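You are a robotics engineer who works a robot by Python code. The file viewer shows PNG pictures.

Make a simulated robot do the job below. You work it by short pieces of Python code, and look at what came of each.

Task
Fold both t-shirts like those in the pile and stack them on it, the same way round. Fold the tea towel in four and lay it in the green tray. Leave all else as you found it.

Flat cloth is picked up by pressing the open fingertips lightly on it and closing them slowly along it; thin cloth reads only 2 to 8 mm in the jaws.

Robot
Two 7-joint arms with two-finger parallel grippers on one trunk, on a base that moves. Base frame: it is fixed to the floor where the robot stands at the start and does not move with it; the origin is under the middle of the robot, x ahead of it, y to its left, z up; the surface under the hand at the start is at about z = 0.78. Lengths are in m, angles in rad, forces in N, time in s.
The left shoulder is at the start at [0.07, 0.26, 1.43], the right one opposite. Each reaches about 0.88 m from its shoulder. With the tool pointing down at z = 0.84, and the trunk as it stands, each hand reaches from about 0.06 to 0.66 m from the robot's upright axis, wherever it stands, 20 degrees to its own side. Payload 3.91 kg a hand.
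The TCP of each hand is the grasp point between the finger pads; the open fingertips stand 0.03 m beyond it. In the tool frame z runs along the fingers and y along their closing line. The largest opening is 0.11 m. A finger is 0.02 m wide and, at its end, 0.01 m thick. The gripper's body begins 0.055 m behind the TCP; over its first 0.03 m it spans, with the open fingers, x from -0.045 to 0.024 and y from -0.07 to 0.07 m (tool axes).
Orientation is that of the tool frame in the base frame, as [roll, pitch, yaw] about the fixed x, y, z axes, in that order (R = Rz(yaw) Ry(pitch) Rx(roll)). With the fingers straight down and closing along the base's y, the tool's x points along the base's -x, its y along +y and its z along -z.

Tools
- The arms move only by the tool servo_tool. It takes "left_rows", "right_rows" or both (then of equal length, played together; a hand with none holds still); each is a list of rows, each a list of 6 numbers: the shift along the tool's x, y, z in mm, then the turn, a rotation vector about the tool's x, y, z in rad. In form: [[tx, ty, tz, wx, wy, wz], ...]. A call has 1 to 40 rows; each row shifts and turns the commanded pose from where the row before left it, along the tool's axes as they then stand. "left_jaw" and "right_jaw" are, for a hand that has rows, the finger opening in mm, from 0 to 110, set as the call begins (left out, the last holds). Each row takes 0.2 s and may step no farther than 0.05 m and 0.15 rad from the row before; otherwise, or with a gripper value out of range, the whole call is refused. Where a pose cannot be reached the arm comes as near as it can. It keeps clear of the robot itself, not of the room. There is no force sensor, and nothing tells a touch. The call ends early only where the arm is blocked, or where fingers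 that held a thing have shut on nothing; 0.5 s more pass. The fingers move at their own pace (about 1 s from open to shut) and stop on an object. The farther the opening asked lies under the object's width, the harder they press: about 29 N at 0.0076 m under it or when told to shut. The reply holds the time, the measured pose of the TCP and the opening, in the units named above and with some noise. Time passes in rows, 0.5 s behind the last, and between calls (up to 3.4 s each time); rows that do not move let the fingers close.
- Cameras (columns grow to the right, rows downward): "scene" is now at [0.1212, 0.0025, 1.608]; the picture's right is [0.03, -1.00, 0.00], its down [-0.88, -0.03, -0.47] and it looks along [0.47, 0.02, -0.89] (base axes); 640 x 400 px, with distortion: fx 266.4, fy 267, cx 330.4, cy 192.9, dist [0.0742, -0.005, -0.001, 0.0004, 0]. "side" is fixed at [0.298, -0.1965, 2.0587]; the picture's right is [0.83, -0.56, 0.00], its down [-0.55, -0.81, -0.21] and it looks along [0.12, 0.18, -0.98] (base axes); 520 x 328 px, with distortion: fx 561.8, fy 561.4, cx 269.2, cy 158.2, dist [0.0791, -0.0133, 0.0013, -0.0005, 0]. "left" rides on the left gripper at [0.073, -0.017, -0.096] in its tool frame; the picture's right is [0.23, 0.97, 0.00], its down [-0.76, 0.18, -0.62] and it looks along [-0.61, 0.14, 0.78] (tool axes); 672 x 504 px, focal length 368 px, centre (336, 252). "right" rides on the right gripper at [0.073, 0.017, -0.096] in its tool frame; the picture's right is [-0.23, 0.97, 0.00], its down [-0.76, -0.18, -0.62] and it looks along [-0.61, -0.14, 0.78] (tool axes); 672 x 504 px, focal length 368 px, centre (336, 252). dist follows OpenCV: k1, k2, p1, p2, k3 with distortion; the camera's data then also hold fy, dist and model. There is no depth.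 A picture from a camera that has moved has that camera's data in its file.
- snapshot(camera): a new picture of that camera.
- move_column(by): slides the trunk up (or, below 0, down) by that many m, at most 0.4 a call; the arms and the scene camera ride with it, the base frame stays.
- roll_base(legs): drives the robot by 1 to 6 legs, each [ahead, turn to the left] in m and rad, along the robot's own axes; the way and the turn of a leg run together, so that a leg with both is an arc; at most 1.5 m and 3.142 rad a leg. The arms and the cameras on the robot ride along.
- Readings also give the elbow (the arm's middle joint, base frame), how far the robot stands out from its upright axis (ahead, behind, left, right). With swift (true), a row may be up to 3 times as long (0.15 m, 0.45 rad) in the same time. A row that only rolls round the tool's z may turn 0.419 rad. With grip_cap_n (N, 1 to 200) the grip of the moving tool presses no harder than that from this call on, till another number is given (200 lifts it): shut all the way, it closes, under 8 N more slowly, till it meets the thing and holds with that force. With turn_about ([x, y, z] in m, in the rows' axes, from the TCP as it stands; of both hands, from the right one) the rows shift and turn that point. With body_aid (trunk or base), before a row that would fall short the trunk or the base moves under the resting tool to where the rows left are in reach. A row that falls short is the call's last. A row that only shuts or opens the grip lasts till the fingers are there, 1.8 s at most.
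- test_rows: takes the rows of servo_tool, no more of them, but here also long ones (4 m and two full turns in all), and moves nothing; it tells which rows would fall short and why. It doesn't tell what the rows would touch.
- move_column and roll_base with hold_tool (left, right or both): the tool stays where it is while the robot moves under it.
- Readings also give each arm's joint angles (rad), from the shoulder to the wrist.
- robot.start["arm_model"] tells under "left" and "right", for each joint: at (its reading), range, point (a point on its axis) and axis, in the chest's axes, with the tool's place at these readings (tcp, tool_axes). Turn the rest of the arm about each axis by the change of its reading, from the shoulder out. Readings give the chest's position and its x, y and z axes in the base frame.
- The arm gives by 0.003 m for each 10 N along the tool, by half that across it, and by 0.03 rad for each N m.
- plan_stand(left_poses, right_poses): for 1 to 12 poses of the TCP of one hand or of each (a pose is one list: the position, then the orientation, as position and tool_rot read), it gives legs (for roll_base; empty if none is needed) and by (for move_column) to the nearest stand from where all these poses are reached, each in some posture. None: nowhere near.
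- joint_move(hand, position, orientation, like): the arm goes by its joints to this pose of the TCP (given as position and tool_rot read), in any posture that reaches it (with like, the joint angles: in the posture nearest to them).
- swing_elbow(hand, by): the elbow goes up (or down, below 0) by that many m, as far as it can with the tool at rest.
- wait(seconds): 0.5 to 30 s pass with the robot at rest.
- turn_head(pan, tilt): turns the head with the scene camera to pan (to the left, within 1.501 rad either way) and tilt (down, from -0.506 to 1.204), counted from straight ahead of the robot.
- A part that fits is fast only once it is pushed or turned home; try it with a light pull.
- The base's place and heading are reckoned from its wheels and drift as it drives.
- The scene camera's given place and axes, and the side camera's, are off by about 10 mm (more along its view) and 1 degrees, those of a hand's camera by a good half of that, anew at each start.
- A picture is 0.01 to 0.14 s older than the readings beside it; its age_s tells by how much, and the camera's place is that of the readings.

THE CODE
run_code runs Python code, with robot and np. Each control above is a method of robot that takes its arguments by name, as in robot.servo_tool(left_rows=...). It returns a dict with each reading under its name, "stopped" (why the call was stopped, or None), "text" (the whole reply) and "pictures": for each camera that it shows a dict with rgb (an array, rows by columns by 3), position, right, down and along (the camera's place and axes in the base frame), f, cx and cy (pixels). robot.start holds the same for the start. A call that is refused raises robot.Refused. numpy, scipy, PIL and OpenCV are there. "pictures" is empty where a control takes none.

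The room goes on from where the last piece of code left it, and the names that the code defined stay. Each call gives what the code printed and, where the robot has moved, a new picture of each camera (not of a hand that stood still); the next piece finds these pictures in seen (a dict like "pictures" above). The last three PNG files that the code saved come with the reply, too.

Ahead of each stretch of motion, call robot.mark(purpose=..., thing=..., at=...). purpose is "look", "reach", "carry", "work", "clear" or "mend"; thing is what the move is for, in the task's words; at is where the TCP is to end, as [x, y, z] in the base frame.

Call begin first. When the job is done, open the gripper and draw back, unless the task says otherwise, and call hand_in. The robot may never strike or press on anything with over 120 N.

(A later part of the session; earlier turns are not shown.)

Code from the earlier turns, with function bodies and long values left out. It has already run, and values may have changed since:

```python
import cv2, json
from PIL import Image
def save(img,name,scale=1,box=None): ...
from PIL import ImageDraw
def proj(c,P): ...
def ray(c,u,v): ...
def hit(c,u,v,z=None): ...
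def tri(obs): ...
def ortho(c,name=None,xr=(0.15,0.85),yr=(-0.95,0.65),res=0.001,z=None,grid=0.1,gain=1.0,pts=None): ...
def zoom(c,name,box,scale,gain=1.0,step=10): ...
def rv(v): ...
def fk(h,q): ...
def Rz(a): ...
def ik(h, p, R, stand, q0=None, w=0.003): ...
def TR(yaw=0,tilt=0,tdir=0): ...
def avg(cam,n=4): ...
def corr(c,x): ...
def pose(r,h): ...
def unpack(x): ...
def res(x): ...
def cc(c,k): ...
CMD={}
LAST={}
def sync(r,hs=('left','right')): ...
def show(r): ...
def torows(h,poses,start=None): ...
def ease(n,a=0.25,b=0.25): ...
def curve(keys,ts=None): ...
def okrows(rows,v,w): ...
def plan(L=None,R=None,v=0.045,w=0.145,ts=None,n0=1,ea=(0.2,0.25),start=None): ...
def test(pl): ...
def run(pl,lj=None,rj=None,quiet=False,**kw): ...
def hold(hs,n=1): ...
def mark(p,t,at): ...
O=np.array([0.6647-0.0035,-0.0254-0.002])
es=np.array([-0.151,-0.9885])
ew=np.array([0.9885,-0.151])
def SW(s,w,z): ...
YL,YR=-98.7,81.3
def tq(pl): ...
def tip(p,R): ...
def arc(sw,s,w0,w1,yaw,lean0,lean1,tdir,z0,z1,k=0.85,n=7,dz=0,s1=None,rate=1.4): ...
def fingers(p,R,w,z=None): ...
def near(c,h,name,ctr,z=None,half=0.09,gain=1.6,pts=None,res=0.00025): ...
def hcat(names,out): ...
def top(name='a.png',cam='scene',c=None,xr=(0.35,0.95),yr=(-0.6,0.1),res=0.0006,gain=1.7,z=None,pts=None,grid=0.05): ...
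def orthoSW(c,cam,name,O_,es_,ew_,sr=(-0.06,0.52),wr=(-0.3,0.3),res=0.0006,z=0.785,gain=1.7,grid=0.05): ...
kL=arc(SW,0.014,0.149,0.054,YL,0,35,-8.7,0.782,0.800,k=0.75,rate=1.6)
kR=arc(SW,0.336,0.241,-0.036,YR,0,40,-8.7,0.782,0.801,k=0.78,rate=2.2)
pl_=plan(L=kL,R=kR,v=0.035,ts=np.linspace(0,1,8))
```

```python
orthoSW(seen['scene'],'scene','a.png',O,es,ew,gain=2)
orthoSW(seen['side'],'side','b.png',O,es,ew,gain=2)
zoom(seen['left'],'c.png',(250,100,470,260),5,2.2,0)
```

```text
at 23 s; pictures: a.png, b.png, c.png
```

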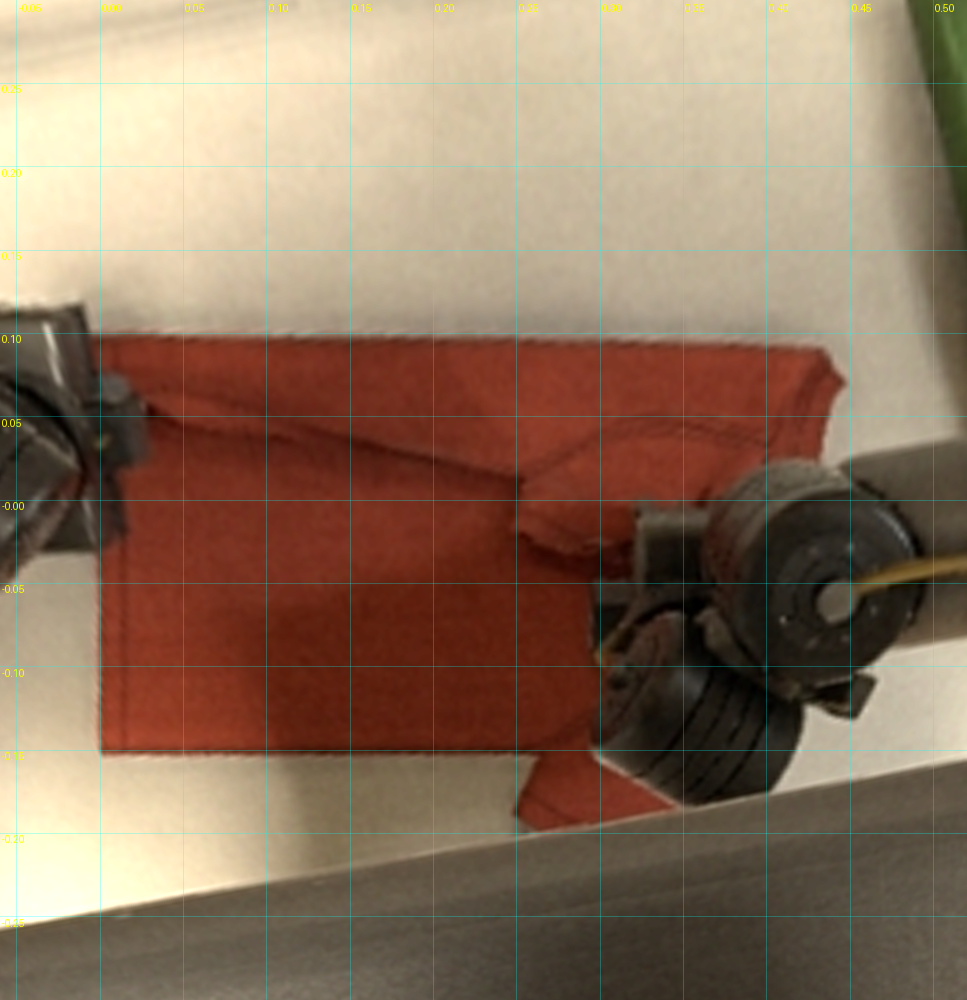

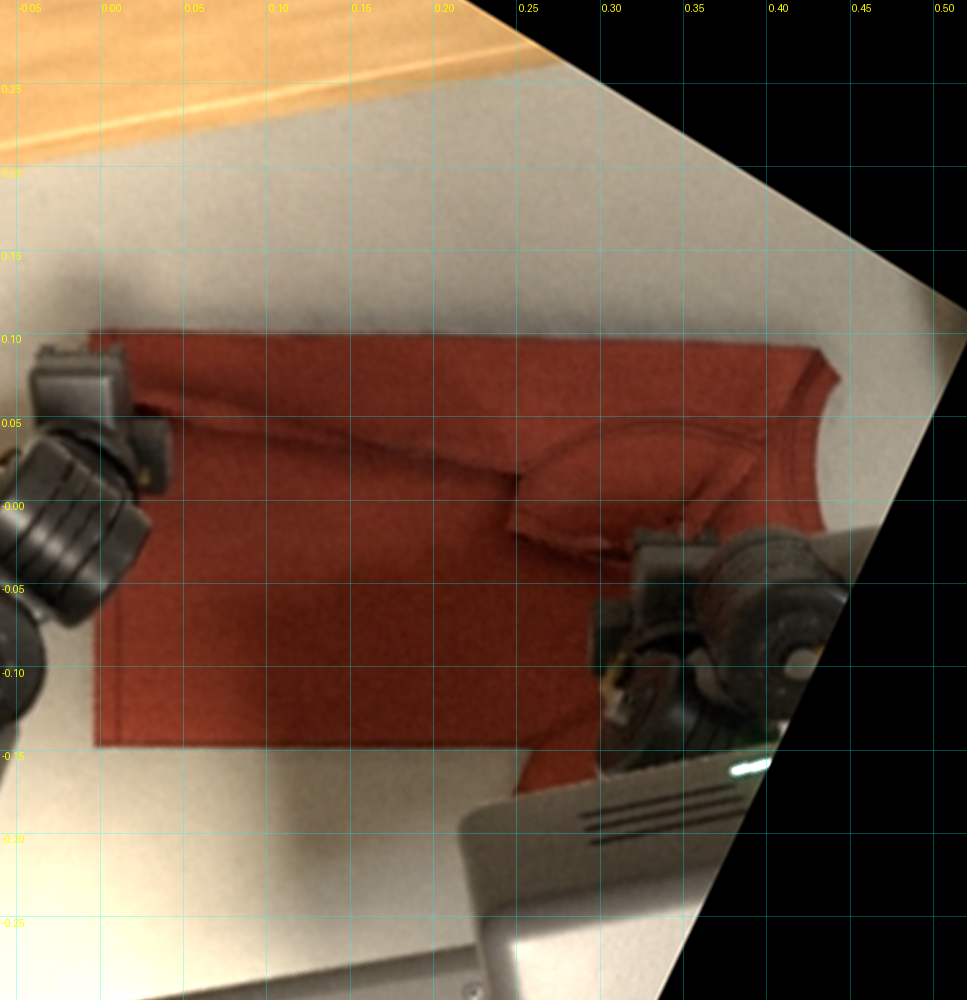

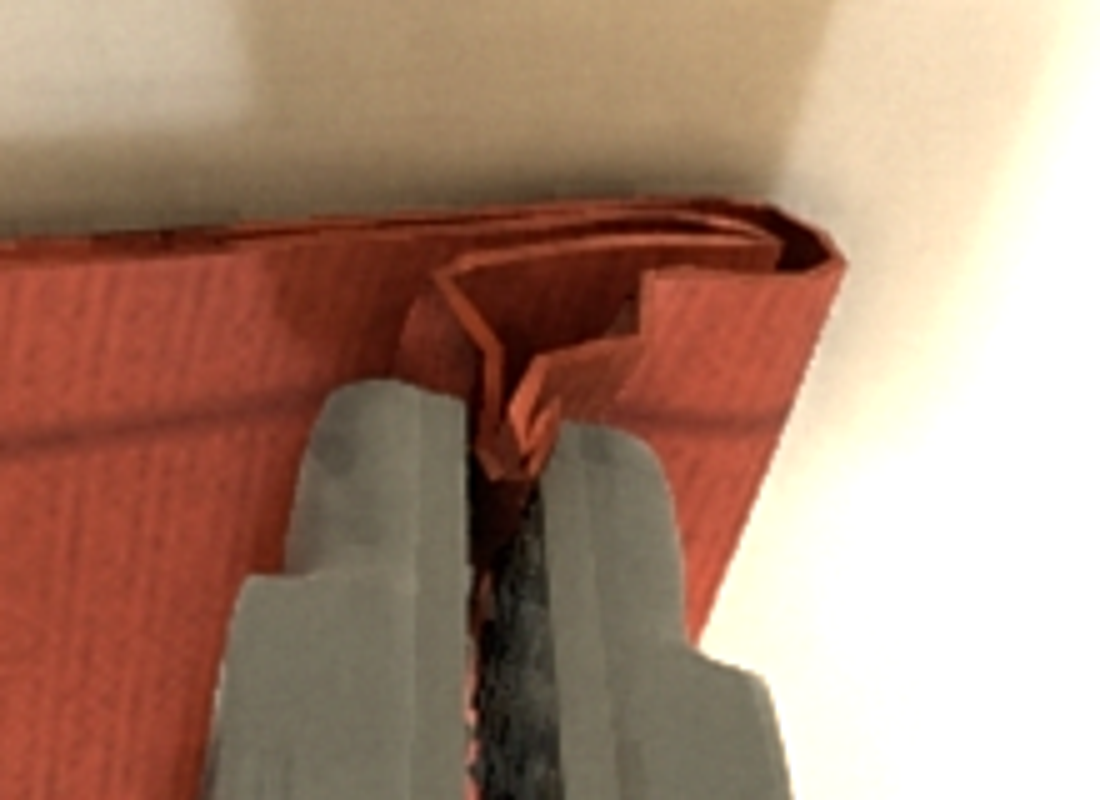

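```python
relL=[tip(SW(0.014,0.052,0.806),TR(YL,35,-8.7)),tip(SW(0.014,0.02,0.812),TR(YL,33,-8.7)),tip(SW(0.014,-0.01,0.822),TR(YL,28,-8.7))]
relR=[tip(SW(0.336,-0.038,0.808),TR(YR,40,-8.7)),tip(SW(0.336,-0.07,0.814),TR(YR,38,-8.7)),tip(SW(0.336,-0.10,0.824),TR(YR,32,-8.7))]
dz=-0.09
kL=relL+[(SW(0.014,-0.133,0.84+dz),TR(YL)),(SW(0.014,-0.133,0.81+dz),TR(YL))]+arc(SW,0.014,-0.133,-0.01,YL,0,-20,-8.7,0.782,0.80,k=0.75,dz=dz,rate=1)
kR=relR+[(SW(0.336,-0.225,0.84+dz),TR(YR)),(SW(0.336,-0.225,0.81+dz),TR(YR))]+arc(SW,0.336,-0.225,0.08,YR,0,0,-8.7,0.782,0.80,k=0.7,dz=dz,rate=1)
print(tq({'left':kL,'right':kR}))
```

```text
every row is in reach
at 23 s; pictures: scene, side
```

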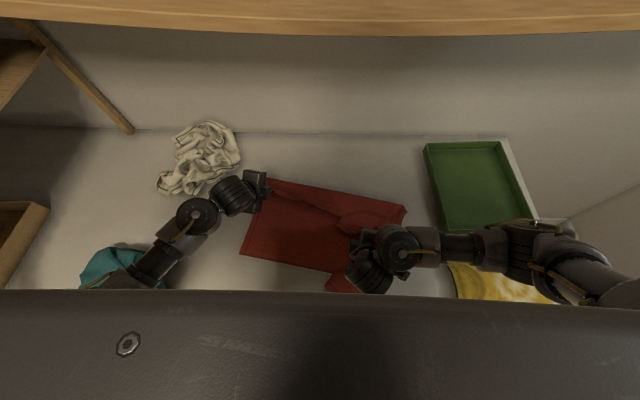

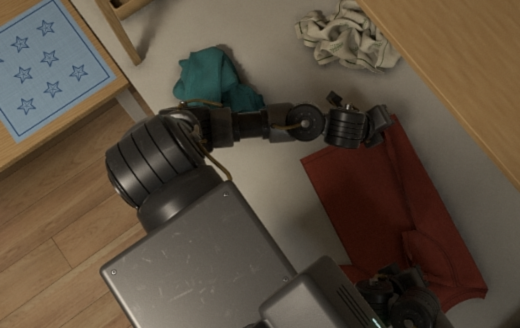

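```python
def column(by,hold_tool=None):
    r=robot.move_column(by=by,**({'hold_tool':hold_tool} if hold_tool else {}))
    dzc=by
    for h in CMD:
        if hold_tool not in(h,'both'): CMD[h]=(CMD[h][0]+[0,0,dzc],CMD[h][1])
    if r['stopped']: print(r['text']); sync(r)
    show(r); return r
mark('clear','red t-shirt',relR[-1][0])
p1=plan(L=relL[1:],R=relR[1:],v=0.025,start={'left':relL[0],'right':relR[0]})
pl_={'left':[CMD['left'],relL[0],relL[0]]+p1['left'],'right':[CMD['right'],relR[0],relR[0]]+p1['right']}
r=run(pl_,lj=32,rj=34,grip_cap_n=200)
mark('reach','red t-shirt',SW(0.336,-0.225,0.84))
r=column(0.089)
pl_=plan(L=[(SW(0.014,-0.134,0.84),TR(YL))],R=[(SW(0.336,-0.227,0.84),TR(YR))])
print(tq(pl_)); r=run(pl_)
```

```text
t 24.9 stopped None base [0.1977, -0.253, 0.024] chest z 1.3401
  left [ 0.6352 -0.0376  0.8484] w 0.032 err [-0.1 -0.  -0.1] [-0.003  0.003  0.002] elbow [0.279, 0.082, 0.968] q [-0.03  0.21 -0.15  1.96 -0.82 -1.32 -0.68]
  right [ 0.4962 -0.342   0.8499] w 0.0342 err [0.3 0.  0.5] [ 0.002 -0.002 -0.   ] elbow [0.396, -0.624, 0.999] q [ 0.32  0.39 -1.35  2.1  -0.71 -1.82  0.64]
t 26.6 stopped None base [0.1977, -0.253, 0.024] chest z 1.4287
  left [ 0.6359 -0.0376  0.9368] w 0.032 err [ 0.6 -0.  -0.7] [-0.003  0.003  0.002] elbow [0.279, 0.081, 1.056] q [-0.03  0.2  -0.15  1.96 -0.82 -1.32 -0.69]
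  right [ 0.4964 -0.3418  0.9381] w 0.0342 err [ 0.5  0.2 -0.3] [-0.    -0.003  0.002] elbow [0.395, -0.623, 1.087] q [ 0.32  0.38 -1.34  2.1  -0.72 -1.83  0.65]
every row is in reach
t 28.0 stopped None base [0.1977, -0.253, 0.024] chest z 1.4287
  left [ 0.5265 -0.0214  0.8402] w 0.032 err [-0.1 -0.4  0.2] [ 0.001 -0.004 -0.002] elbow [0.249, -0.015, 1.05] q [-0.12 -0.08  0.2   1.73 -1.1  -1.63 -0.85]
  right [ 0.3862 -0.3253  0.8395] w 0.0342 err [ 0.1 -0.  -0.5] [-0.005  0.002 -0.001] elbow [0.215, -0.572, 1.058] q [-0.22  0.22 -0.79  1.88 -0.54 -1.58 -0.04]
at 28 s; pictures: scene, right, left, side
```

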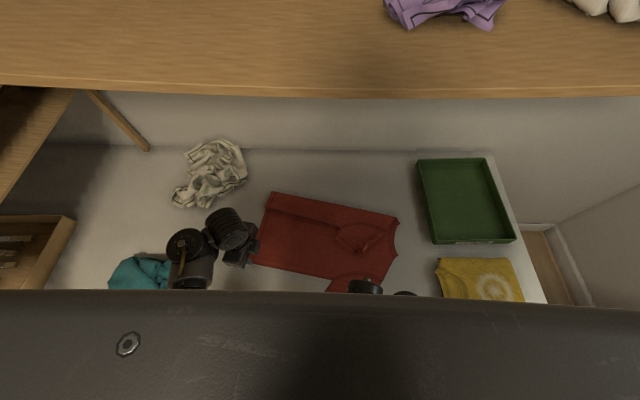

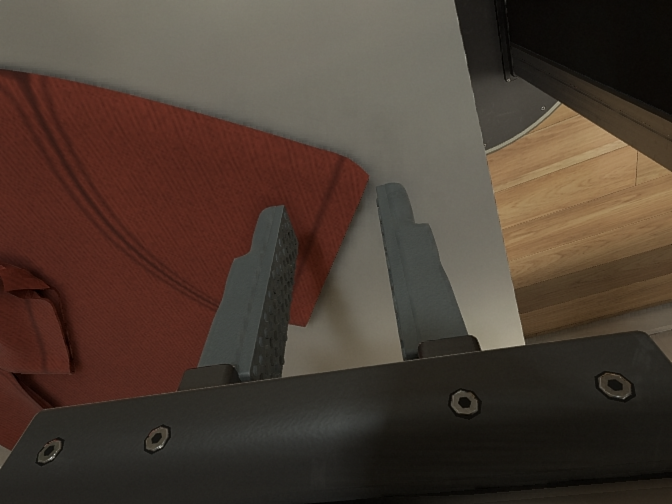

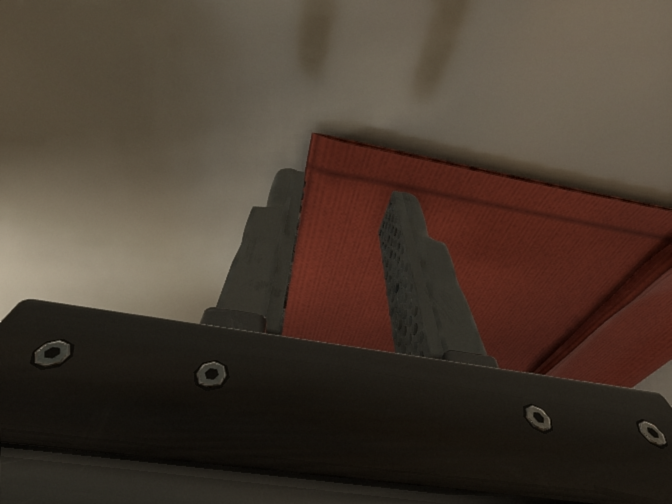

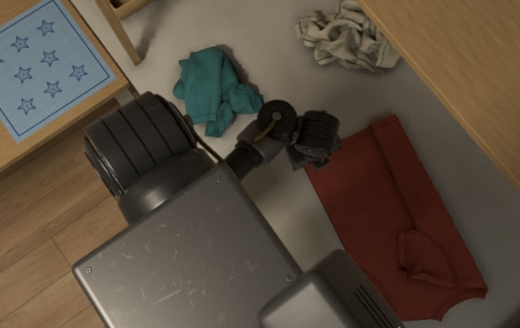

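```python
def nearboth(out='a.png',z=0.783,half=0.09,gain=1.7,hs=('left','right'),V=None):
    V=V or seen; ns=[]
    for h in hs:
        near(V[h],h,'t_%s.png'%h,CMD[h][0],z=z,half=half,gain=gain,pts=fingers(*CMD[h],LAST[h+'_grip_width']),res=half/360); ns.append('t_%s.png'%h)
    hcat(ns,out)
nearboth()
orthoSW(avg('scene'),'scene','b.png',O,es,ew,gain=2,wr=(-0.2,0.15),res=0.0005)
```

```text
at 28 s; pictures: a.png, b.png
```

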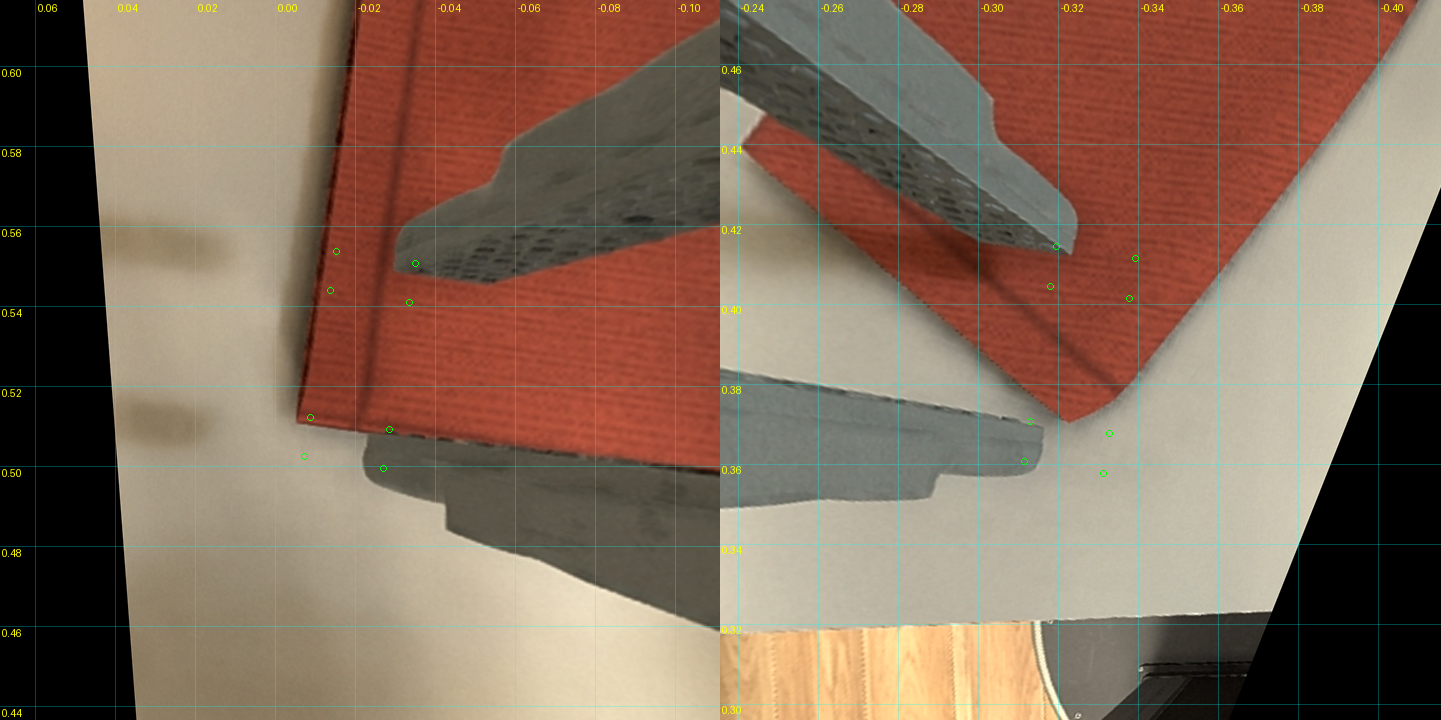

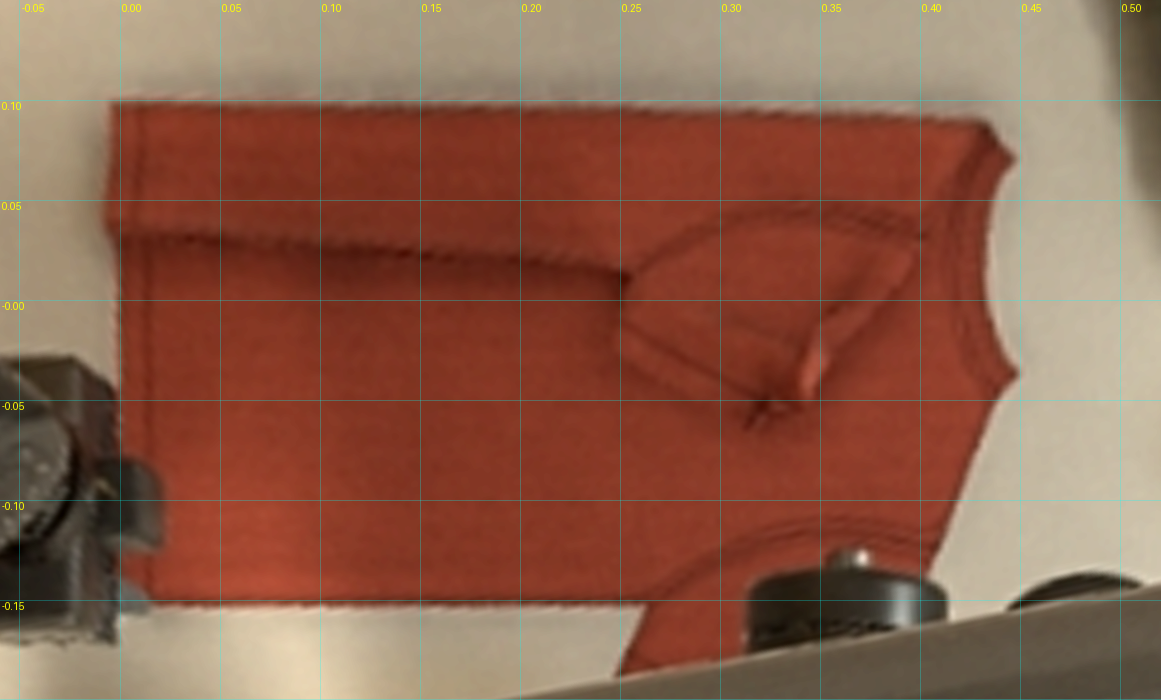

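```python
def pinch(hs,n=6):
    j={('lj' if h=='left' else 'rj'):0 for h in hs}
    r=run(hold(hs,n),grip_cap_n=7.5,quiet=True,**j)
    print('slow',[r[h+'_grip_width'] for h in hs])
    return run(hold(hs,2),grip_cap_n=25,**j)
mark('reach','red t-shirt',SW(0.337,-0.228,0.8105))
pl_=plan(L=[(SW(0.013,-0.137,0.8105),TR(YL))],R=[(SW(0.337,-0.228,0.8105),TR(YR))],n0=4,ea=(0.1,0.7))
r=run(pl_)
mark('work','red t-shirt',SW(0.337,-0.228,0.8105))
r=pinch(['left','right'])
orthoSW(avg('scene',2),'scene','b.png',O,es,ew,gain=2,wr=(-0.2,0.15),res=0.0005)
```

```text
t 29.2 stopped None base [0.1977, -0.253, 0.024] chest z 1.4289
  left [ 0.5235 -0.0197  0.8122] w 0.032 err [-0.3 -0.1  1.7] [ 0.003 -0.006  0.   ] elbow [0.25, 0.04, 1.051] q [-0.11  0.08 -0.    1.64 -1.01 -1.48 -0.72]
  right [ 0.3855 -0.3258  0.812 ] w 0.0343 err [0.6 0.3 1.5] [-0.005 -0.003 -0.003] elbow [0.2409, -0.586, 1.058] q [-0.14  0.26 -0.9   1.78 -0.5  -1.48  0.04]
slow [0.0054, 0.0041]
t 33.0 stopped None base [0.1977, -0.253, 0.024] chest z 1.4287
  left [ 0.5237 -0.0204  0.8123] w 0.0041 err [-0.1 -0.8  1.8] [0.002 0.    0.005] elbow [0.251, 0.036, 1.05] q [-0.11  0.07  0.01  1.63 -1.02 -1.49 -0.72]
  right [ 0.3853 -0.3259  0.8121] w 0.0032 err [0.4 0.2 1.6] [ 0.001 -0.004 -0.003] elbow [0.24, -0.587, 1.058] q [-0.14  0.26 -0.9   1.79 -0.5  -1.48  0.04]
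at 33 s; pictures: scene, right, left, side, b.png
```

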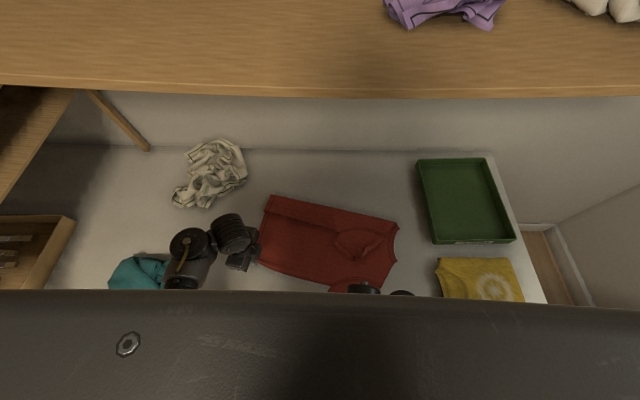

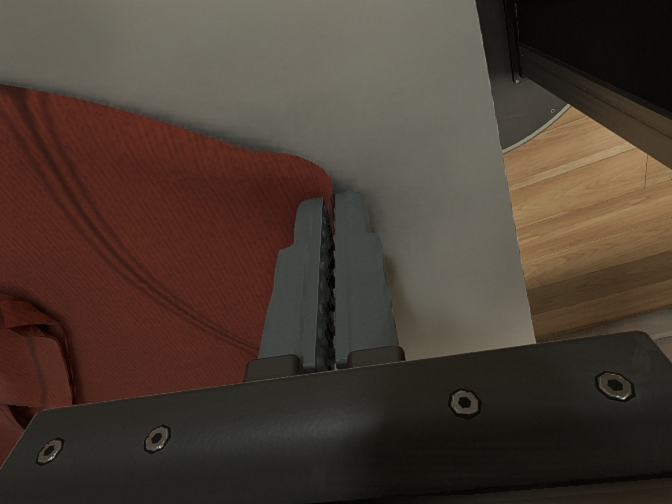

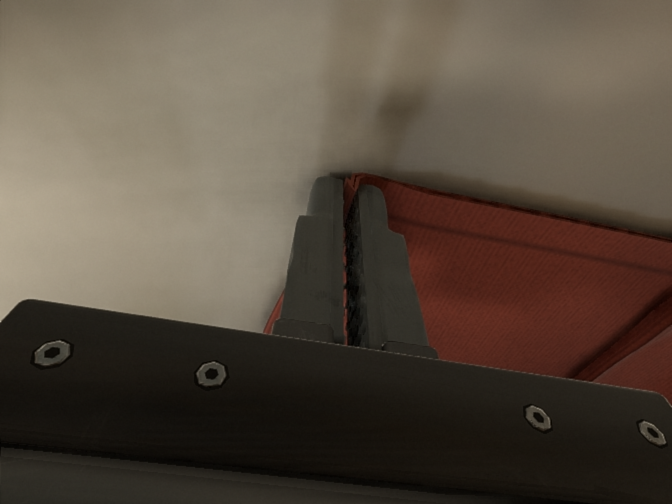

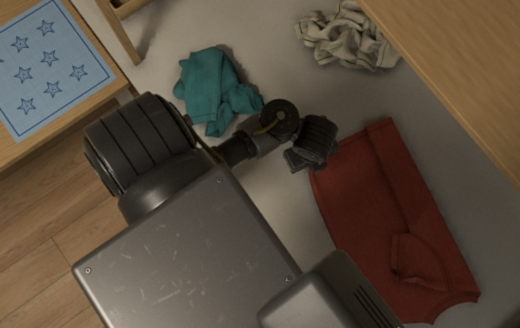

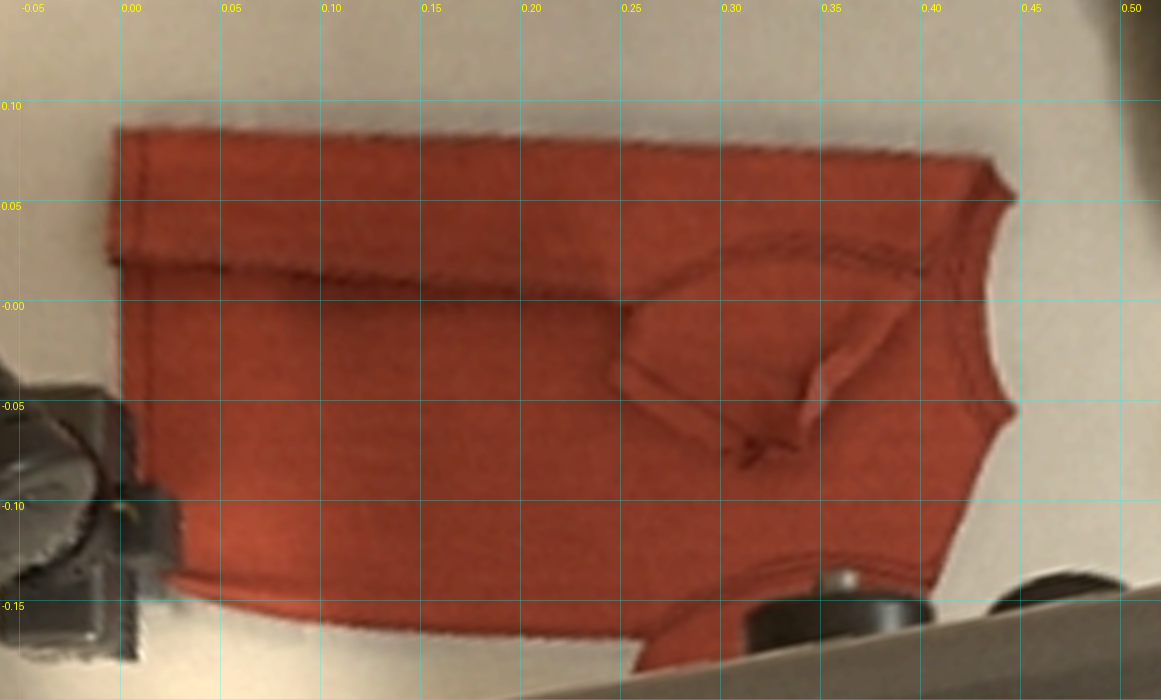

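```python
for ln in (-25,-15,-8,0):
    kL=arc(SW,0.013,-0.137,-0.038,YL,0,-25,-8.7,0.782,0.799,k=0.7,rate=1.0,s1=0.016)
    kR=[tip(p+0.03*R[:,2],TR(YR,ln*f,-8.7)) for (p,R),f in zip(arc(SW,0.337,-0.228,0.031,YR,0,0,-8.7,0.782,0.804,k=0.68),(0,0,0,0.1,0.4,0.8,1))]
    pl_=plan(L=kL,R=kR,v=0.035,ts=np.linspace(0,1,8))
    t=tq(pl_); print(ln,len(pl_['left']),t)
    if t.startswith('every'): break
if t.startswith('every'):
    mark('work','red t-shirt',kR[-1][0])
    r=run(pl_)
    orthoSW(avg('scene',2),'scene','b.png',O,es,ew,gain=2,wr=(-0.2,0.15),res=0.0005)
```

```text
-25 16 every row is in reach
t 39.0 stopped None base [0.1977, -0.253, 0.024] chest z 1.4289
  left [ 0.6339 -0.039   0.8268] w 0.0039 err [0.1 0.4 0.6] [-0.003 -0.001  0.002] elbow [0.442, -0.008, 1.095] q [ 0.41 -0.06  0.11  0.91 -0.86 -1.83 -0.91]
  right [ 0.6546 -0.3671  0.8318] w 0.0031 err [1.1 0.  0.6] [-0.003 -0.006 -0.   ] elbow [0.59, -0.459, 1.227] q [ 1.05 -0.05 -2.11  0.57 -1.13  0.43  0.91]
at 39 s; pictures: scene, right, left, side, b.png
```

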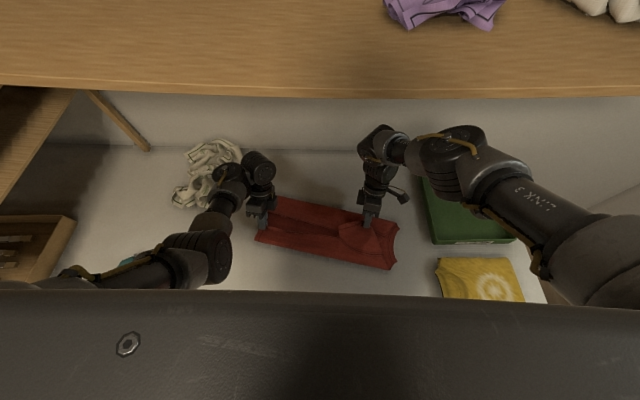

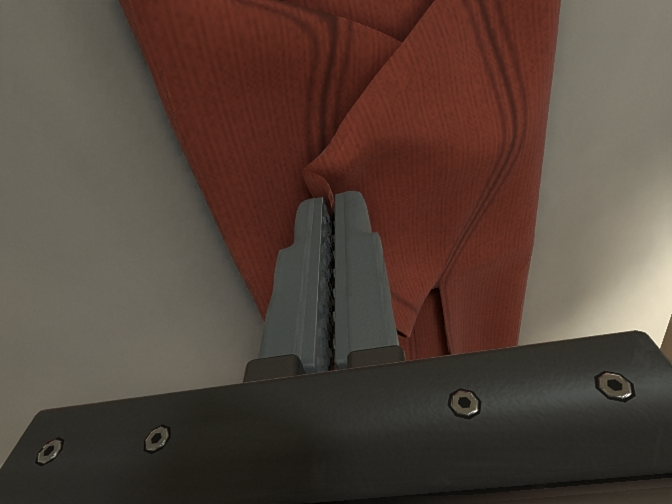

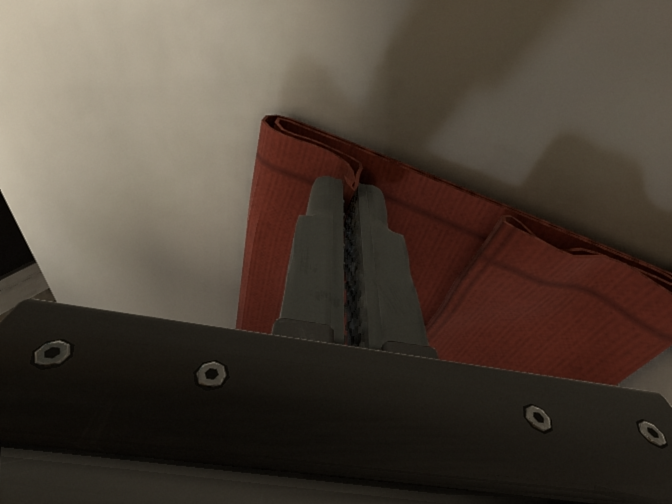

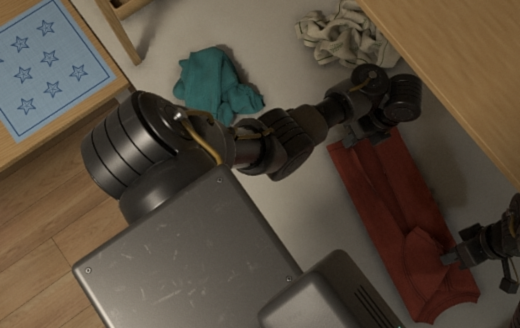

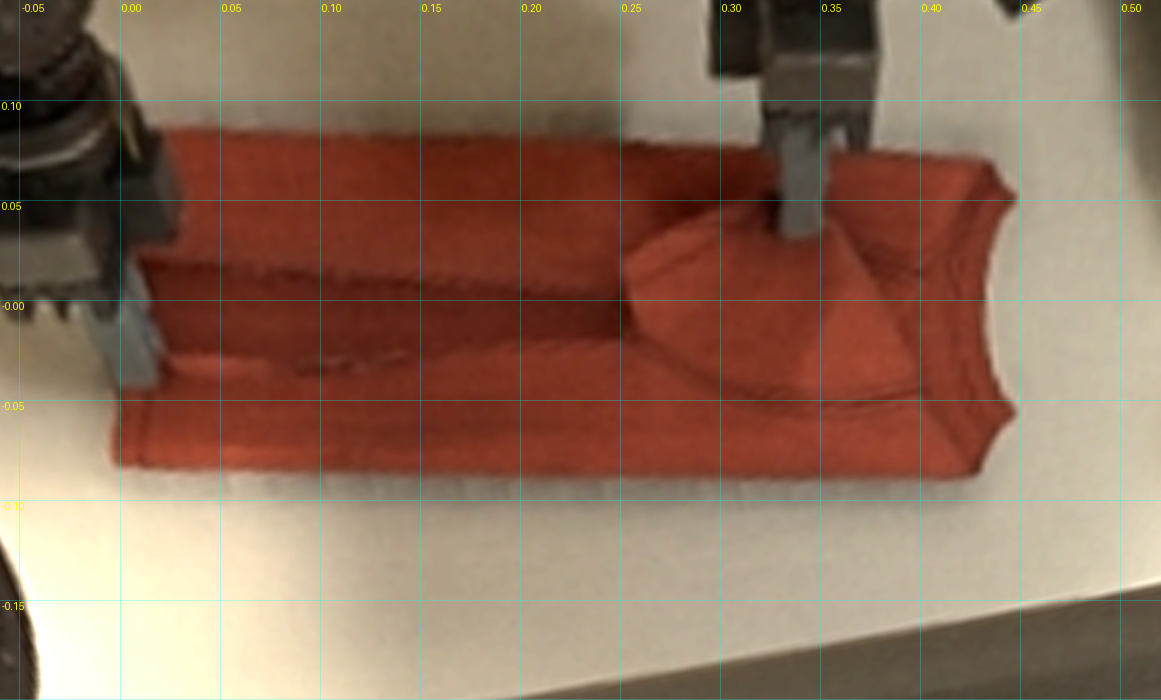

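```python
def arcS(sw,w0,w1,s0,s1,R,z0,z1,k=0.7,n=7,dz=0):
    out=[]; r=abs(s1-s0)/2
    for th in np.linspace(0,np.pi,n+1)[1:]:
        f=th/np.pi; Rk=R(f) if callable(R) else R
        out.append(tip(sw((s0+s1)/2+(s0-s1)/2*np.cos(th),w0+(w1-w0)*f,z0+(z1-z0)*f+k*r*np.sin(th)+dz),Rk))
    return out
relL=[tip(SW(0.016,-0.036,0.804),TR(YL,-25,-8.7)),tip(SW(0.016,-0.005,0.812),TR(YL,-20,-8.7)),tip(SW(0.016,0.02,0.835),TR(YL-10,-10,-8.7))]
relR=[tip(SW(0.337,0.033,0.809),TR(YR,-25,-8.7)),tip(SW(0.337,0.06,0.817),TR(YR,-15,-8.7)),tip(SW(0.32,0.07,0.84),TR(YR-10,-2,-8.7))]
for yl in (-188.7,-8.7):
 for dz in (0.07,0.11):
  for ll,lr in ((0,15),(-8,10)):
    RL=TR(yl,ll,-8.7); RR=TR(-8.7,lr,-8.7)
    kL=relL+[tip(SW(0.016,0.068,0.81+dz),RL),tip(SW(0.016,0.068,0.782+dz),RL)]+arcS(SW,0.068,0.055,0.016,0.41,RL,0.782,0.81,dz=dz,k=0.6)
    kR=relR+[tip(SW(0.016,-0.068,0.81+dz),RR),tip(SW(0.016,-0.068,0.782+dz),RR)]+arcS(SW,-0.068,-0.075,0.016,0.41,RR,0.782,0.81,dz=dz,k=0.6)
    print(yl,dz,ll,lr,tq({'left':kL,'right':kR}))
```

```text
-188.7 0.07 0 15 left hand would fall short: row 7, 11, 12 (row 7: the arm would meet the robot's body; short by 0.067 m and 0.0 rad; no clear posture reaches the last pose from here; with body_aid the robot looks for a place from which the rows are in reach)
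right hand would fall short: row 4, 5, 6, 7, 8, 9, 10, 11, 12 (row 4: the arm would meet the robot's body; short by 0.089 m and 0.367 rad; another posture of the arm reaches the last pose; with body_aid the robot looks for a place from which the rows are in reach)
-188.7 0.07 -8 10 left hand would fall short: row 7, 8, 9, 10, 11, 12 (row 7: the arm would meet the other arm; short by 0.067 m and 0.0 rad; no clear posture reaches the last pose from here; with body_aid the robot looks for a place from which the rows are in reach)
right hand would fall short: row 4, 5, 6, 7, 8, 9, 10, 11, 12 (row 4: the arm would meet the robot's body; short by 0.092 m and 0.384 rad; another posture of the arm reaches the last pose; with body_aid the robot looks for a place from which the rows are in reach)
-188.7 0.11 0 15 left hand would fall short: row 6, 7, 8, 9, 10, 11, 12 (row 6: the arm would meet the robot's body; short by 0.035 m and 0.0 rad; no clear posture reaches the last pose from here; with body_aid the robot looks for a place from which the rows are in reach)
right hand would fall short: row 4, 5, 6, 7, 8, 9, 10, 11, 12 (row 4: the arm would meet the robot's body; short by 0.084 m and 0.332 rad; another posture of the arm reaches the last pose; with body_aid the robot looks for a place from which the rows are in reach)
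-188.7 0.11 -8 10 left hand would fall short: row 10, 11, 12 (row 10: joint 2, 5 at its end (1 is at the shoulder); short by 0.015 m and 0.0 rad; no clear posture reaches the last pose from here; with body_aid the robot looks for a place from which the rows are in reach)
right hand would fall short: row 4, 5, 6, 7, 8, 9, 10, 11, 12 (row 4: the arm would meet the robot's body; short by 0.085 m and 0.349 rad; another posture of the arm reaches the last pose; with body_aid the robot looks for a place from which the rows are in reach)
-8.7 0.07 0 15 left hand would fall short: row 7, 11, 12 (row 7: the arm would meet the other arm; short by 0.006 m and 0.0 rad; no clear posture reaches the last pose from here; it does with the tool turned by [-0.419, -0.314, 0.0] rad about the base axes; with body_aid the robot looks for a place from which the rows are in reach)
right hand would fall short: row 4, 5, 6, 7, 9 (row 4: the arm would meet the robot's body; short by 0.089 m and 0.367 rad; another posture of the arm reaches the last pose; with body_aid the robot looks for a place from which the rows are in reach)
-8.7 0.07 -8 10 left hand would fall short: row 10, 11, 12 (row 10: joint 2 at its end (1 is at the shoulder); short by 0.025 m and 0.0 rad; no clear posture reaches the last pose from here; with body_aid the robot looks for a place from which the rows are in reach)
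right hand would fall short: row 4, 5, 6, 7, 8, 9, 10, 11, 12 (row 4: the arm would meet the robot's body; short by 0.092 m and 0.384 rad; another posture of the arm reaches the last pose; with body_aid the robot looks for a place from which the rows are in reach)
-8.7 0.11 0 15 left hand would fall short: row 7, 11, 12 (row 7: the arm would meet the other arm; short by 0.009 m and 0.0 rad; no clear posture reaches the last pose from here; it does with the tool turned by [-0.419, -0.314, 0.0] rad about the base axes; with body_aid the robot looks for a place from which the rows are in reach)
right hand would fall short: row 4, 5, 6, 7, 8, 9, 10, 11, 12 (row 4: the arm would meet the robot's body; short by 0.084 m and 0.349 rad; another posture of the arm reaches the last pose; with body_aid the robot looks for a place from which the rows are in reach)
-8.7 0.11 -8 10 left hand would fall short: row 10, 11, 12 (row 10: joint 2, 5 at its end (1 is at the shoulder); short by 0.015 m and 0.0 rad; no clear posture reaches the last pose from here; with body_aid the robot looks for a place from which the rows are in reach)
right hand would fall short: row 4, 5, 6, 7, 8, 9, 10, 11, 12 (row 4: the arm would meet the robot's body; short by 0.085 m and 0.332 rad; another posture of the arm reaches the last pose; with body_aid the robot looks for a place from which the rows are in reach)
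at 39 s; pictures: scene, side
```

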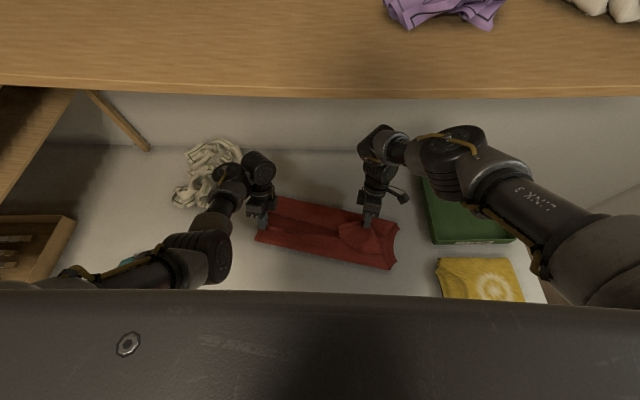

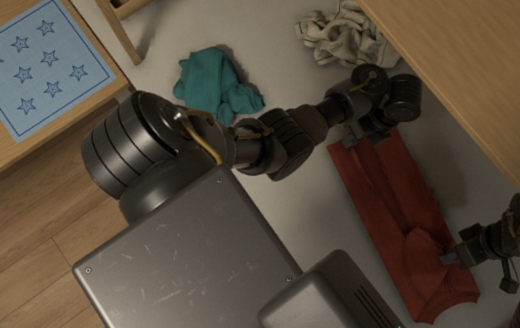

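```python
def short(t): return t.replace('with body_aid the robot looks for a place from which the rows are in reach','').replace(' hand would fall short','')
for dz in (0.0,0.04,0.08):
  for lr in (0,12):
    RR=TR(-8.7,lr,-8.7)
    kR=relR[:2]+[tip(SW(0.30,0.03,0.84),TR(60,10,-8.7)),tip(SW(0.2,-0.04,0.83),TR(25,lr,-8.7)),tip(SW(0.1,-0.068,0.80+dz),RR),tip(SW(0.016,-0.068,0.782+dz),RR)]
    kL=relL+[tip(SW(-0.03,0.1,0.84),TR(-140))]*2+[tip(SW(0.016,0.068,0.782+dz),TR(-188.7,-5,-8.7))]
    print(dz,lr,short(tq({'left':kL,'right':kR})))
    q,e,pts_=ik('right',*kR[-1],(0.1977,-0.253,0.024,1.43)); print('   ',np.round(q,2),round(e,4),pts_[3])
```

```text
0.0 0 right: row 5, 6 (row 5: the arm would meet the robot's body; short by 0.034 m and 0.175 rad; no clear posture reaches the last pose from here; )
    [ 0.48 -0.37 -1.07  0.73 -0.47 -1.06  1.72] 0.0502 [ 0.4411 -0.3448  1.1328]
0.0 12 right: row 5, 6 (row 5: the arm would meet the robot's body; short by 0.029 m and 0.157 rad; no clear posture reaches the last pose from here; )
    [ 0.46 -0.37 -1.27  0.78 -0.25 -1.1   1.69] 0.0402 [ 0.4306 -0.3427  1.1283]
0.04 0 right: row 5, 6 (row 5: the arm would meet the robot's body; short by 0.021 m and 0.122 rad; no clear posture reaches the last pose from here; )
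    [ 0.49 -0.37 -1.01  0.83 -0.57 -1.18  1.78] 0.0424 [ 0.4446 -0.3455  1.1344]
0.04 12 right: row 5, 6 (row 5: the arm would meet the robot's body; short by 0.023 m and 0.122 rad; no clear posture reaches the last pose from here; it does with the tool turned by [0.506, -0.07, 0.105] rad about the base axes; )
    [ 0.47 -0.37 -1.21  0.88 -0.29 -1.24  1.69] 0.0304 [ 0.4329 -0.3432  1.1292]
0.08 0 right: row 5, 6 (row 5: the arm would meet the robot's body; short by 0.01 m and 0.052 rad; no clear posture reaches the last pose from here; )
    [ 0.47 -0.37 -0.95  0.95 -0.66 -1.31  1.83] 0.04 [ 0.4428 -0.3465  1.1328]
0.08 12 right: row 5, 6 (row 5: the arm would meet the robot's body; short by 0.019 m and 0.105 rad; no clear posture reaches the last pose from here; )
    [ 0.45 -0.37 -1.16  1.01 -0.29 -1.38  1.65] 0.0248 [ 0.4307 -0.3438  1.1277]
at 39 s; pictures: scene, side
```

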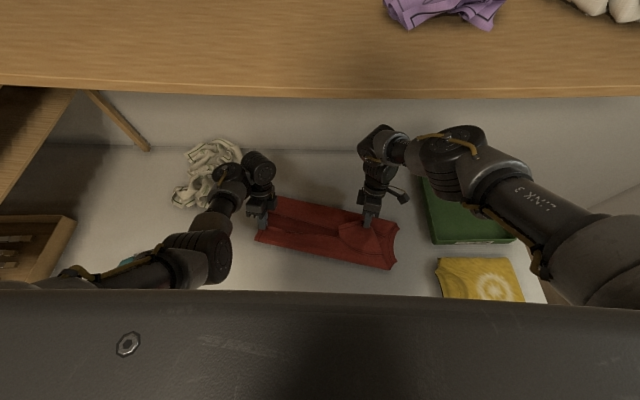

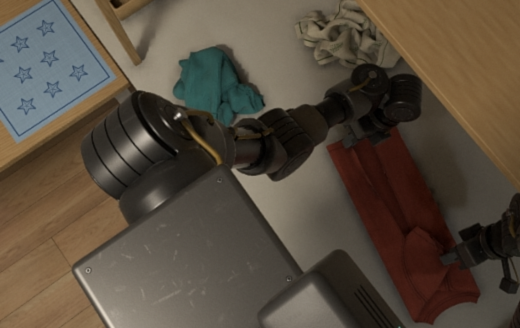

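```python
def base(): return np.array(LAST['robot x, y, heading'])
def ride(ps,dth,dz=0,dxy=(0,0)):
    c=np.r_[base()[:2],0]; return [(c+Rz(dth)@(p-c)+[dxy[0],dxy[1],dz],Rz(dth)@R) for p,R in ps]
def virt(ps,dth,dz=0,dxy=(0,0)):
    c=np.r_[base()[:2],0]; return [(c+Rz(-dth)@(p-c-[dxy[0],dxy[1],dz]),Rz(-dth)@R) for p,R in ps]
def twist(ps,ctr,deg):
    c=np.r_[ctr[:2],0]; A=Rz(np.radians(deg)); return [(c+A@(p-c),A@R) for p,R in ps]
d1=np.radians(17); d2=np.radians(-32)
for yl in(-188.7,-8.7):
 for tz in (0,-0.05):
  for ll,lr in ((0,12),(-6,8)):
    RL=TR(yl,ll,-8.7); RR=TR(-8.7,lr,-8.7)
    a=[tip(SW(0.012,0.068,0.83),RL),tip(SW(0.012,0.068,0.782),RL)]; b=[tip(SW(0.012,-0.068,0.83),RR),tip(SW(0.012,-0.068,0.782),RR)]
    ctr=SW(0.08,-0.02,0)
    a+=twist([tip(SW(0.08,0.048,0.89),RL)],ctr,12); b+=twist([tip(SW(0.08,-0.088,0.89),RR)],ctr,12)
    a2=[tip(SW(0.39,0.055,0.81),RL),tip(SW(0.40,0.055,0.782),RL)]; b2=[tip(SW(0.39,-0.075,0.81),RR),tip(SW(0.40,-0.075,0.782),RR)]
    kL=relL+[tip(SW(0.03,0.08,0.85),TR(YL+(yl-YL)*0.4))]+virt(a,d1,tz)+virt(a2,d1+d2,tz)
    kR=relR[:2]+[tip(SW(0.30,0.03,0.85),TR(60,10,-8.7)),tip(SW(0.25,-0.04,0.85),TR(25,lr,-8.7))]+virt(b,d1,tz)+virt(b2,d1+d2,tz)
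    print(yl,tz,ll,lr,short(tq({'left':kL,'right':kR})))
```

```text
-188.7 0 0 12 left: row 5, 6, 9 (row 5: the arm would meet the other arm; short by 0.011 m and 0.087 rad; the last pose is in reach with the trunk moved by -0.3 m; )
right: row 5, 6 (row 5: the arm would meet the robot's body; short by 0.008 m and 0.052 rad; another posture of the arm reaches the last pose; )
-188.7 0 -6 8 left: row 5, 6, 9 (row 5: the arm would meet the other arm; short by 0.024 m and 0.192 rad; the last pose is in reach with the trunk moved by -0.3 m; )
right: row 5 (row 5: the arm would meet the other arm; short by 0.008 m and 0.052 rad; another posture of the arm reaches the last pose; )
-188.7 -0.05 0 12 left: row 6, 9 (row 6: the arm would meet the other arm; short by 0.039 m and 0.0 rad; the last pose is in reach with the trunk moved by -0.25 m; )
right: row 5 (row 5: the arm would meet the other arm; short by 0.007 m and 0.052 rad; another posture of the arm reaches the last pose; )
-188.7 -0.05 -6 8 left: row 5, 7, 8, 9 (row 5: the arm would meet the other arm; short by 0.021 m and 0.175 rad; the last pose is in reach with the trunk moved by -0.25 m; )
right: row 5 (row 5: the arm would meet the other arm; short by 0.008 m and 0.052 rad; another posture of the arm reaches the last pose; )
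-8.7 0 0 12 left: row 5, 6, 9 (row 5: the arm would meet the other arm; short by 0.006 m and 0.035 rad; the last pose is in reach with the trunk moved by -0.3 m; )
right: row 5, 6 (row 5: the arm would meet the robot's body; short by 0.006 m and 0.035 rad; another posture of the arm reaches the last pose; )
-8.7 0 -6 8 left: row 5, 6, 9 (row 5: the arm would meet the other arm; short by 0.014 m and 0.07 rad; the last pose is in reach with the trunk moved by -0.3 m; )
right: row 5 (row 5: the arm would meet the other arm; short by 0.016 m and 0.105 rad; another posture of the arm reaches the last pose; )
-8.7 -0.05 0 12 every row is in reach
-8.7 -0.05 -6 8 left: row 5, 7, 8, 9 (row 5: the arm would meet the other arm; short by 0.018 m and 0.07 rad; the last pose is in reach with the trunk moved by -0.25 m; )
right: row 5 (row 5: the arm would meet the other arm; short by 0.016 m and 0.105 rad; another posture of the arm reaches the last pose; )
at 39 s; pictures: scene, side
```

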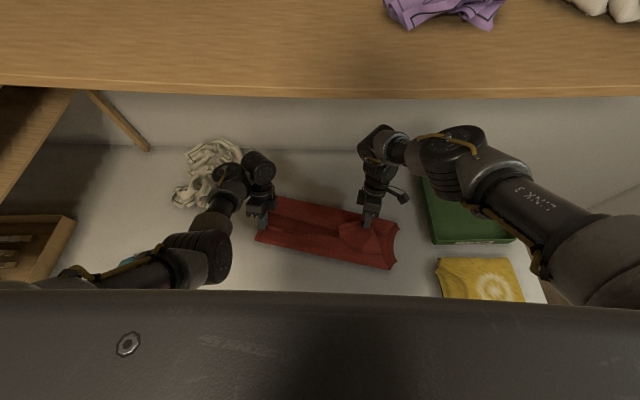

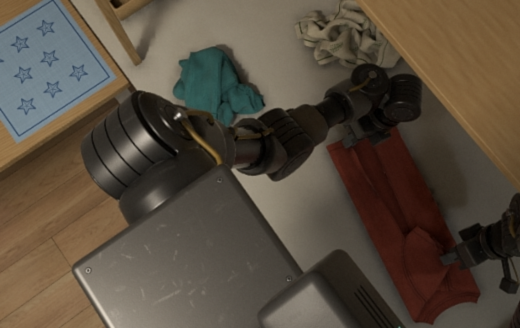

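```python
yl=-8.7
for dd in (11,14,17):
 for tz in (-0.05,-0.09):
  for ll,lr in ((0,12),(0,18)):
    d1=np.radians(dd)
    RL=TR(yl,ll,-8.7); RR=TR(-8.7,lr,-8.7)
    a=[tip(SW(0.012,0.068,0.82),RL),tip(SW(0.012,0.068,0.782),RL)]; b=[tip(SW(0.012,-0.066,0.82),RR),tip(SW(0.012,-0.066,0.782),RR)]
    ctr=SW(0.08,-0.02,0)
    a+=twist([tip(SW(0.08,0.048,0.89),TR(yl,ll+8,-8.7))],ctr,12); b+=twist([tip(SW(0.08,-0.088,0.89),TR(-8.7,lr+12,-8.7))],ctr,12)
    a2=[tip(SW(0.39,0.055,0.81),RL),tip(SW(0.40,0.055,0.782),RL)]; b2=[tip(SW(0.39,-0.075,0.81),RR),tip(SW(0.40,-0.075,0.782),RR)]
    kL=relL+[tip(SW(0.03,0.08,0.85),TR(YL+(yl-YL)*0.4))]+virt(a,d1,tz)+virt(a2,d1+d2,tz)
    kR=relR[:2]+[tip(SW(0.30,0.03,0.85),TR(60,10,-8.7)),tip(SW(0.25,-0.04,0.85),TR(25,lr,-8.7))]+virt(b,d1,tz)+virt(b2,d1+d2,tz)
    print(dd,tz,ll,lr,short(tq({'left':kL,'right':kR})))
```

```text
11 -0.05 0 12 left: row 7 (row 7: the arm would meet the other arm; short by 0.004 m and 0.0 rad; another posture of the arm reaches the last pose; )
right: row 5, 6, 7, 8 (row 5: the arm would meet the robot's body; short by 0.034 m and 0.157 rad; another posture of the arm reaches the last pose; )
11 -0.05 0 18 right: row 5, 6, 7, 8 (row 5: the arm would meet the robot's body; short by 0.042 m and 0.192 rad; another posture of the arm reaches the last pose; )
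11 -0.09 0 12 left: row 7, 8, 9 (row 7: the arm would meet the other arm; short by 0.045 m and 0.087 rad; another posture of the arm reaches the last pose; )
right: row 5, 6, 7, 8, 9 (row 5: the arm would meet the robot's body; short by 0.031 m and 0.14 rad; another posture of the arm reaches the last pose; )
11 -0.09 0 18 left: row 7 (row 7: the arm would meet the other arm; short by 0.01 m and 0.017 rad; another posture of the arm reaches the last pose; )
right: row 5, 6, 7, 8, 9 (row 5: joint 5, 7 at its end (1 is at the shoulder); short by 0.069 m and 0.314 rad; another posture of the arm reaches the last pose; )
14 -0.05 0 12 left: row 6 (row 6: the arm would meet the other arm; short by 0.026 m and 0.0 rad; another posture of the arm reaches the last pose; )
right: row 5, 6 (row 5: the arm would meet the robot's body; short by 0.014 m and 0.07 rad; another posture of the arm reaches the last pose; )
14 -0.05 0 18 right: row 5, 6, 7, 8 (row 5: the arm would meet the robot's body; short by 0.024 m and 0.14 rad; another posture of the arm reaches the last pose; )
14 -0.09 0 12 left: row 7 (row 7: the arm would meet the other arm; short by 0.041 m and 0.087 rad; another posture of the arm reaches the last pose; )
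right: row 5, 6, 7 (row 5: joint 5, 7 at its end (1 is at the shoulder); short by 0.053 m and 0.279 rad; another posture of the arm reaches the last pose; )
14 -0.09 0 18 left: row 7 (row 7: the arm would meet the other arm; short by 0.021 m and 0.035 rad; another posture of the arm reaches the last pose; )
right: row 5, 6, 7 (row 5: joint 5, 7 at its end (1 is at the shoulder); short by 0.087 m and 0.454 rad; another posture of the arm reaches the last pose; )
17 -0.05 0 12 left: row 5, 6 (row 5: the arm would meet the other arm; short by 0.014 m and 0.052 rad; the last pose is in reach with the trunk moved by -0.25 m; )
right: row 5, 6 (row 5: the arm would meet the other arm; short by 0.007 m and 0.052 rad; another posture of the arm reaches the last pose; )
17 -0.05 0 18 left: row 6 (row 6: the arm would meet the other arm; short by 0.029 m and 0.0 rad; the last pose is in reach with the trunk moved by -0.25 m; )
right: row 5, 6 (row 5: the arm would meet the robot's body; short by 0.006 m and 0.035 rad; another posture of the arm reaches the last pose; )
17 -0.09 0 12 left: row 6 (row 6: the arm would meet the other arm; short by 0.015 m and 0.0 rad; the last pose is in reach with the trunk moved by -0.25 m; )
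right: row 5, 6 (row 5: joint 5, 7 at its end (1 is at the shoulder); short by 0.062 m and 0.384 rad; another posture of the arm reaches the last pose; )
17 -0.09 0 18 left: row 7 (row 7: the arm would meet the other arm; short by 0.023 m and 0.052 rad; the last pose is in reach with the trunk moved by -0.25 m; )
right: row 5, 6, 7, 8, 9 (row 5: joint 5, 7 at its end (1 is at the shoulder); short by 0.085 m and 0.524 rad; another posture of the arm reaches the last pose; )
at 39 s; pictures: scene, side
```

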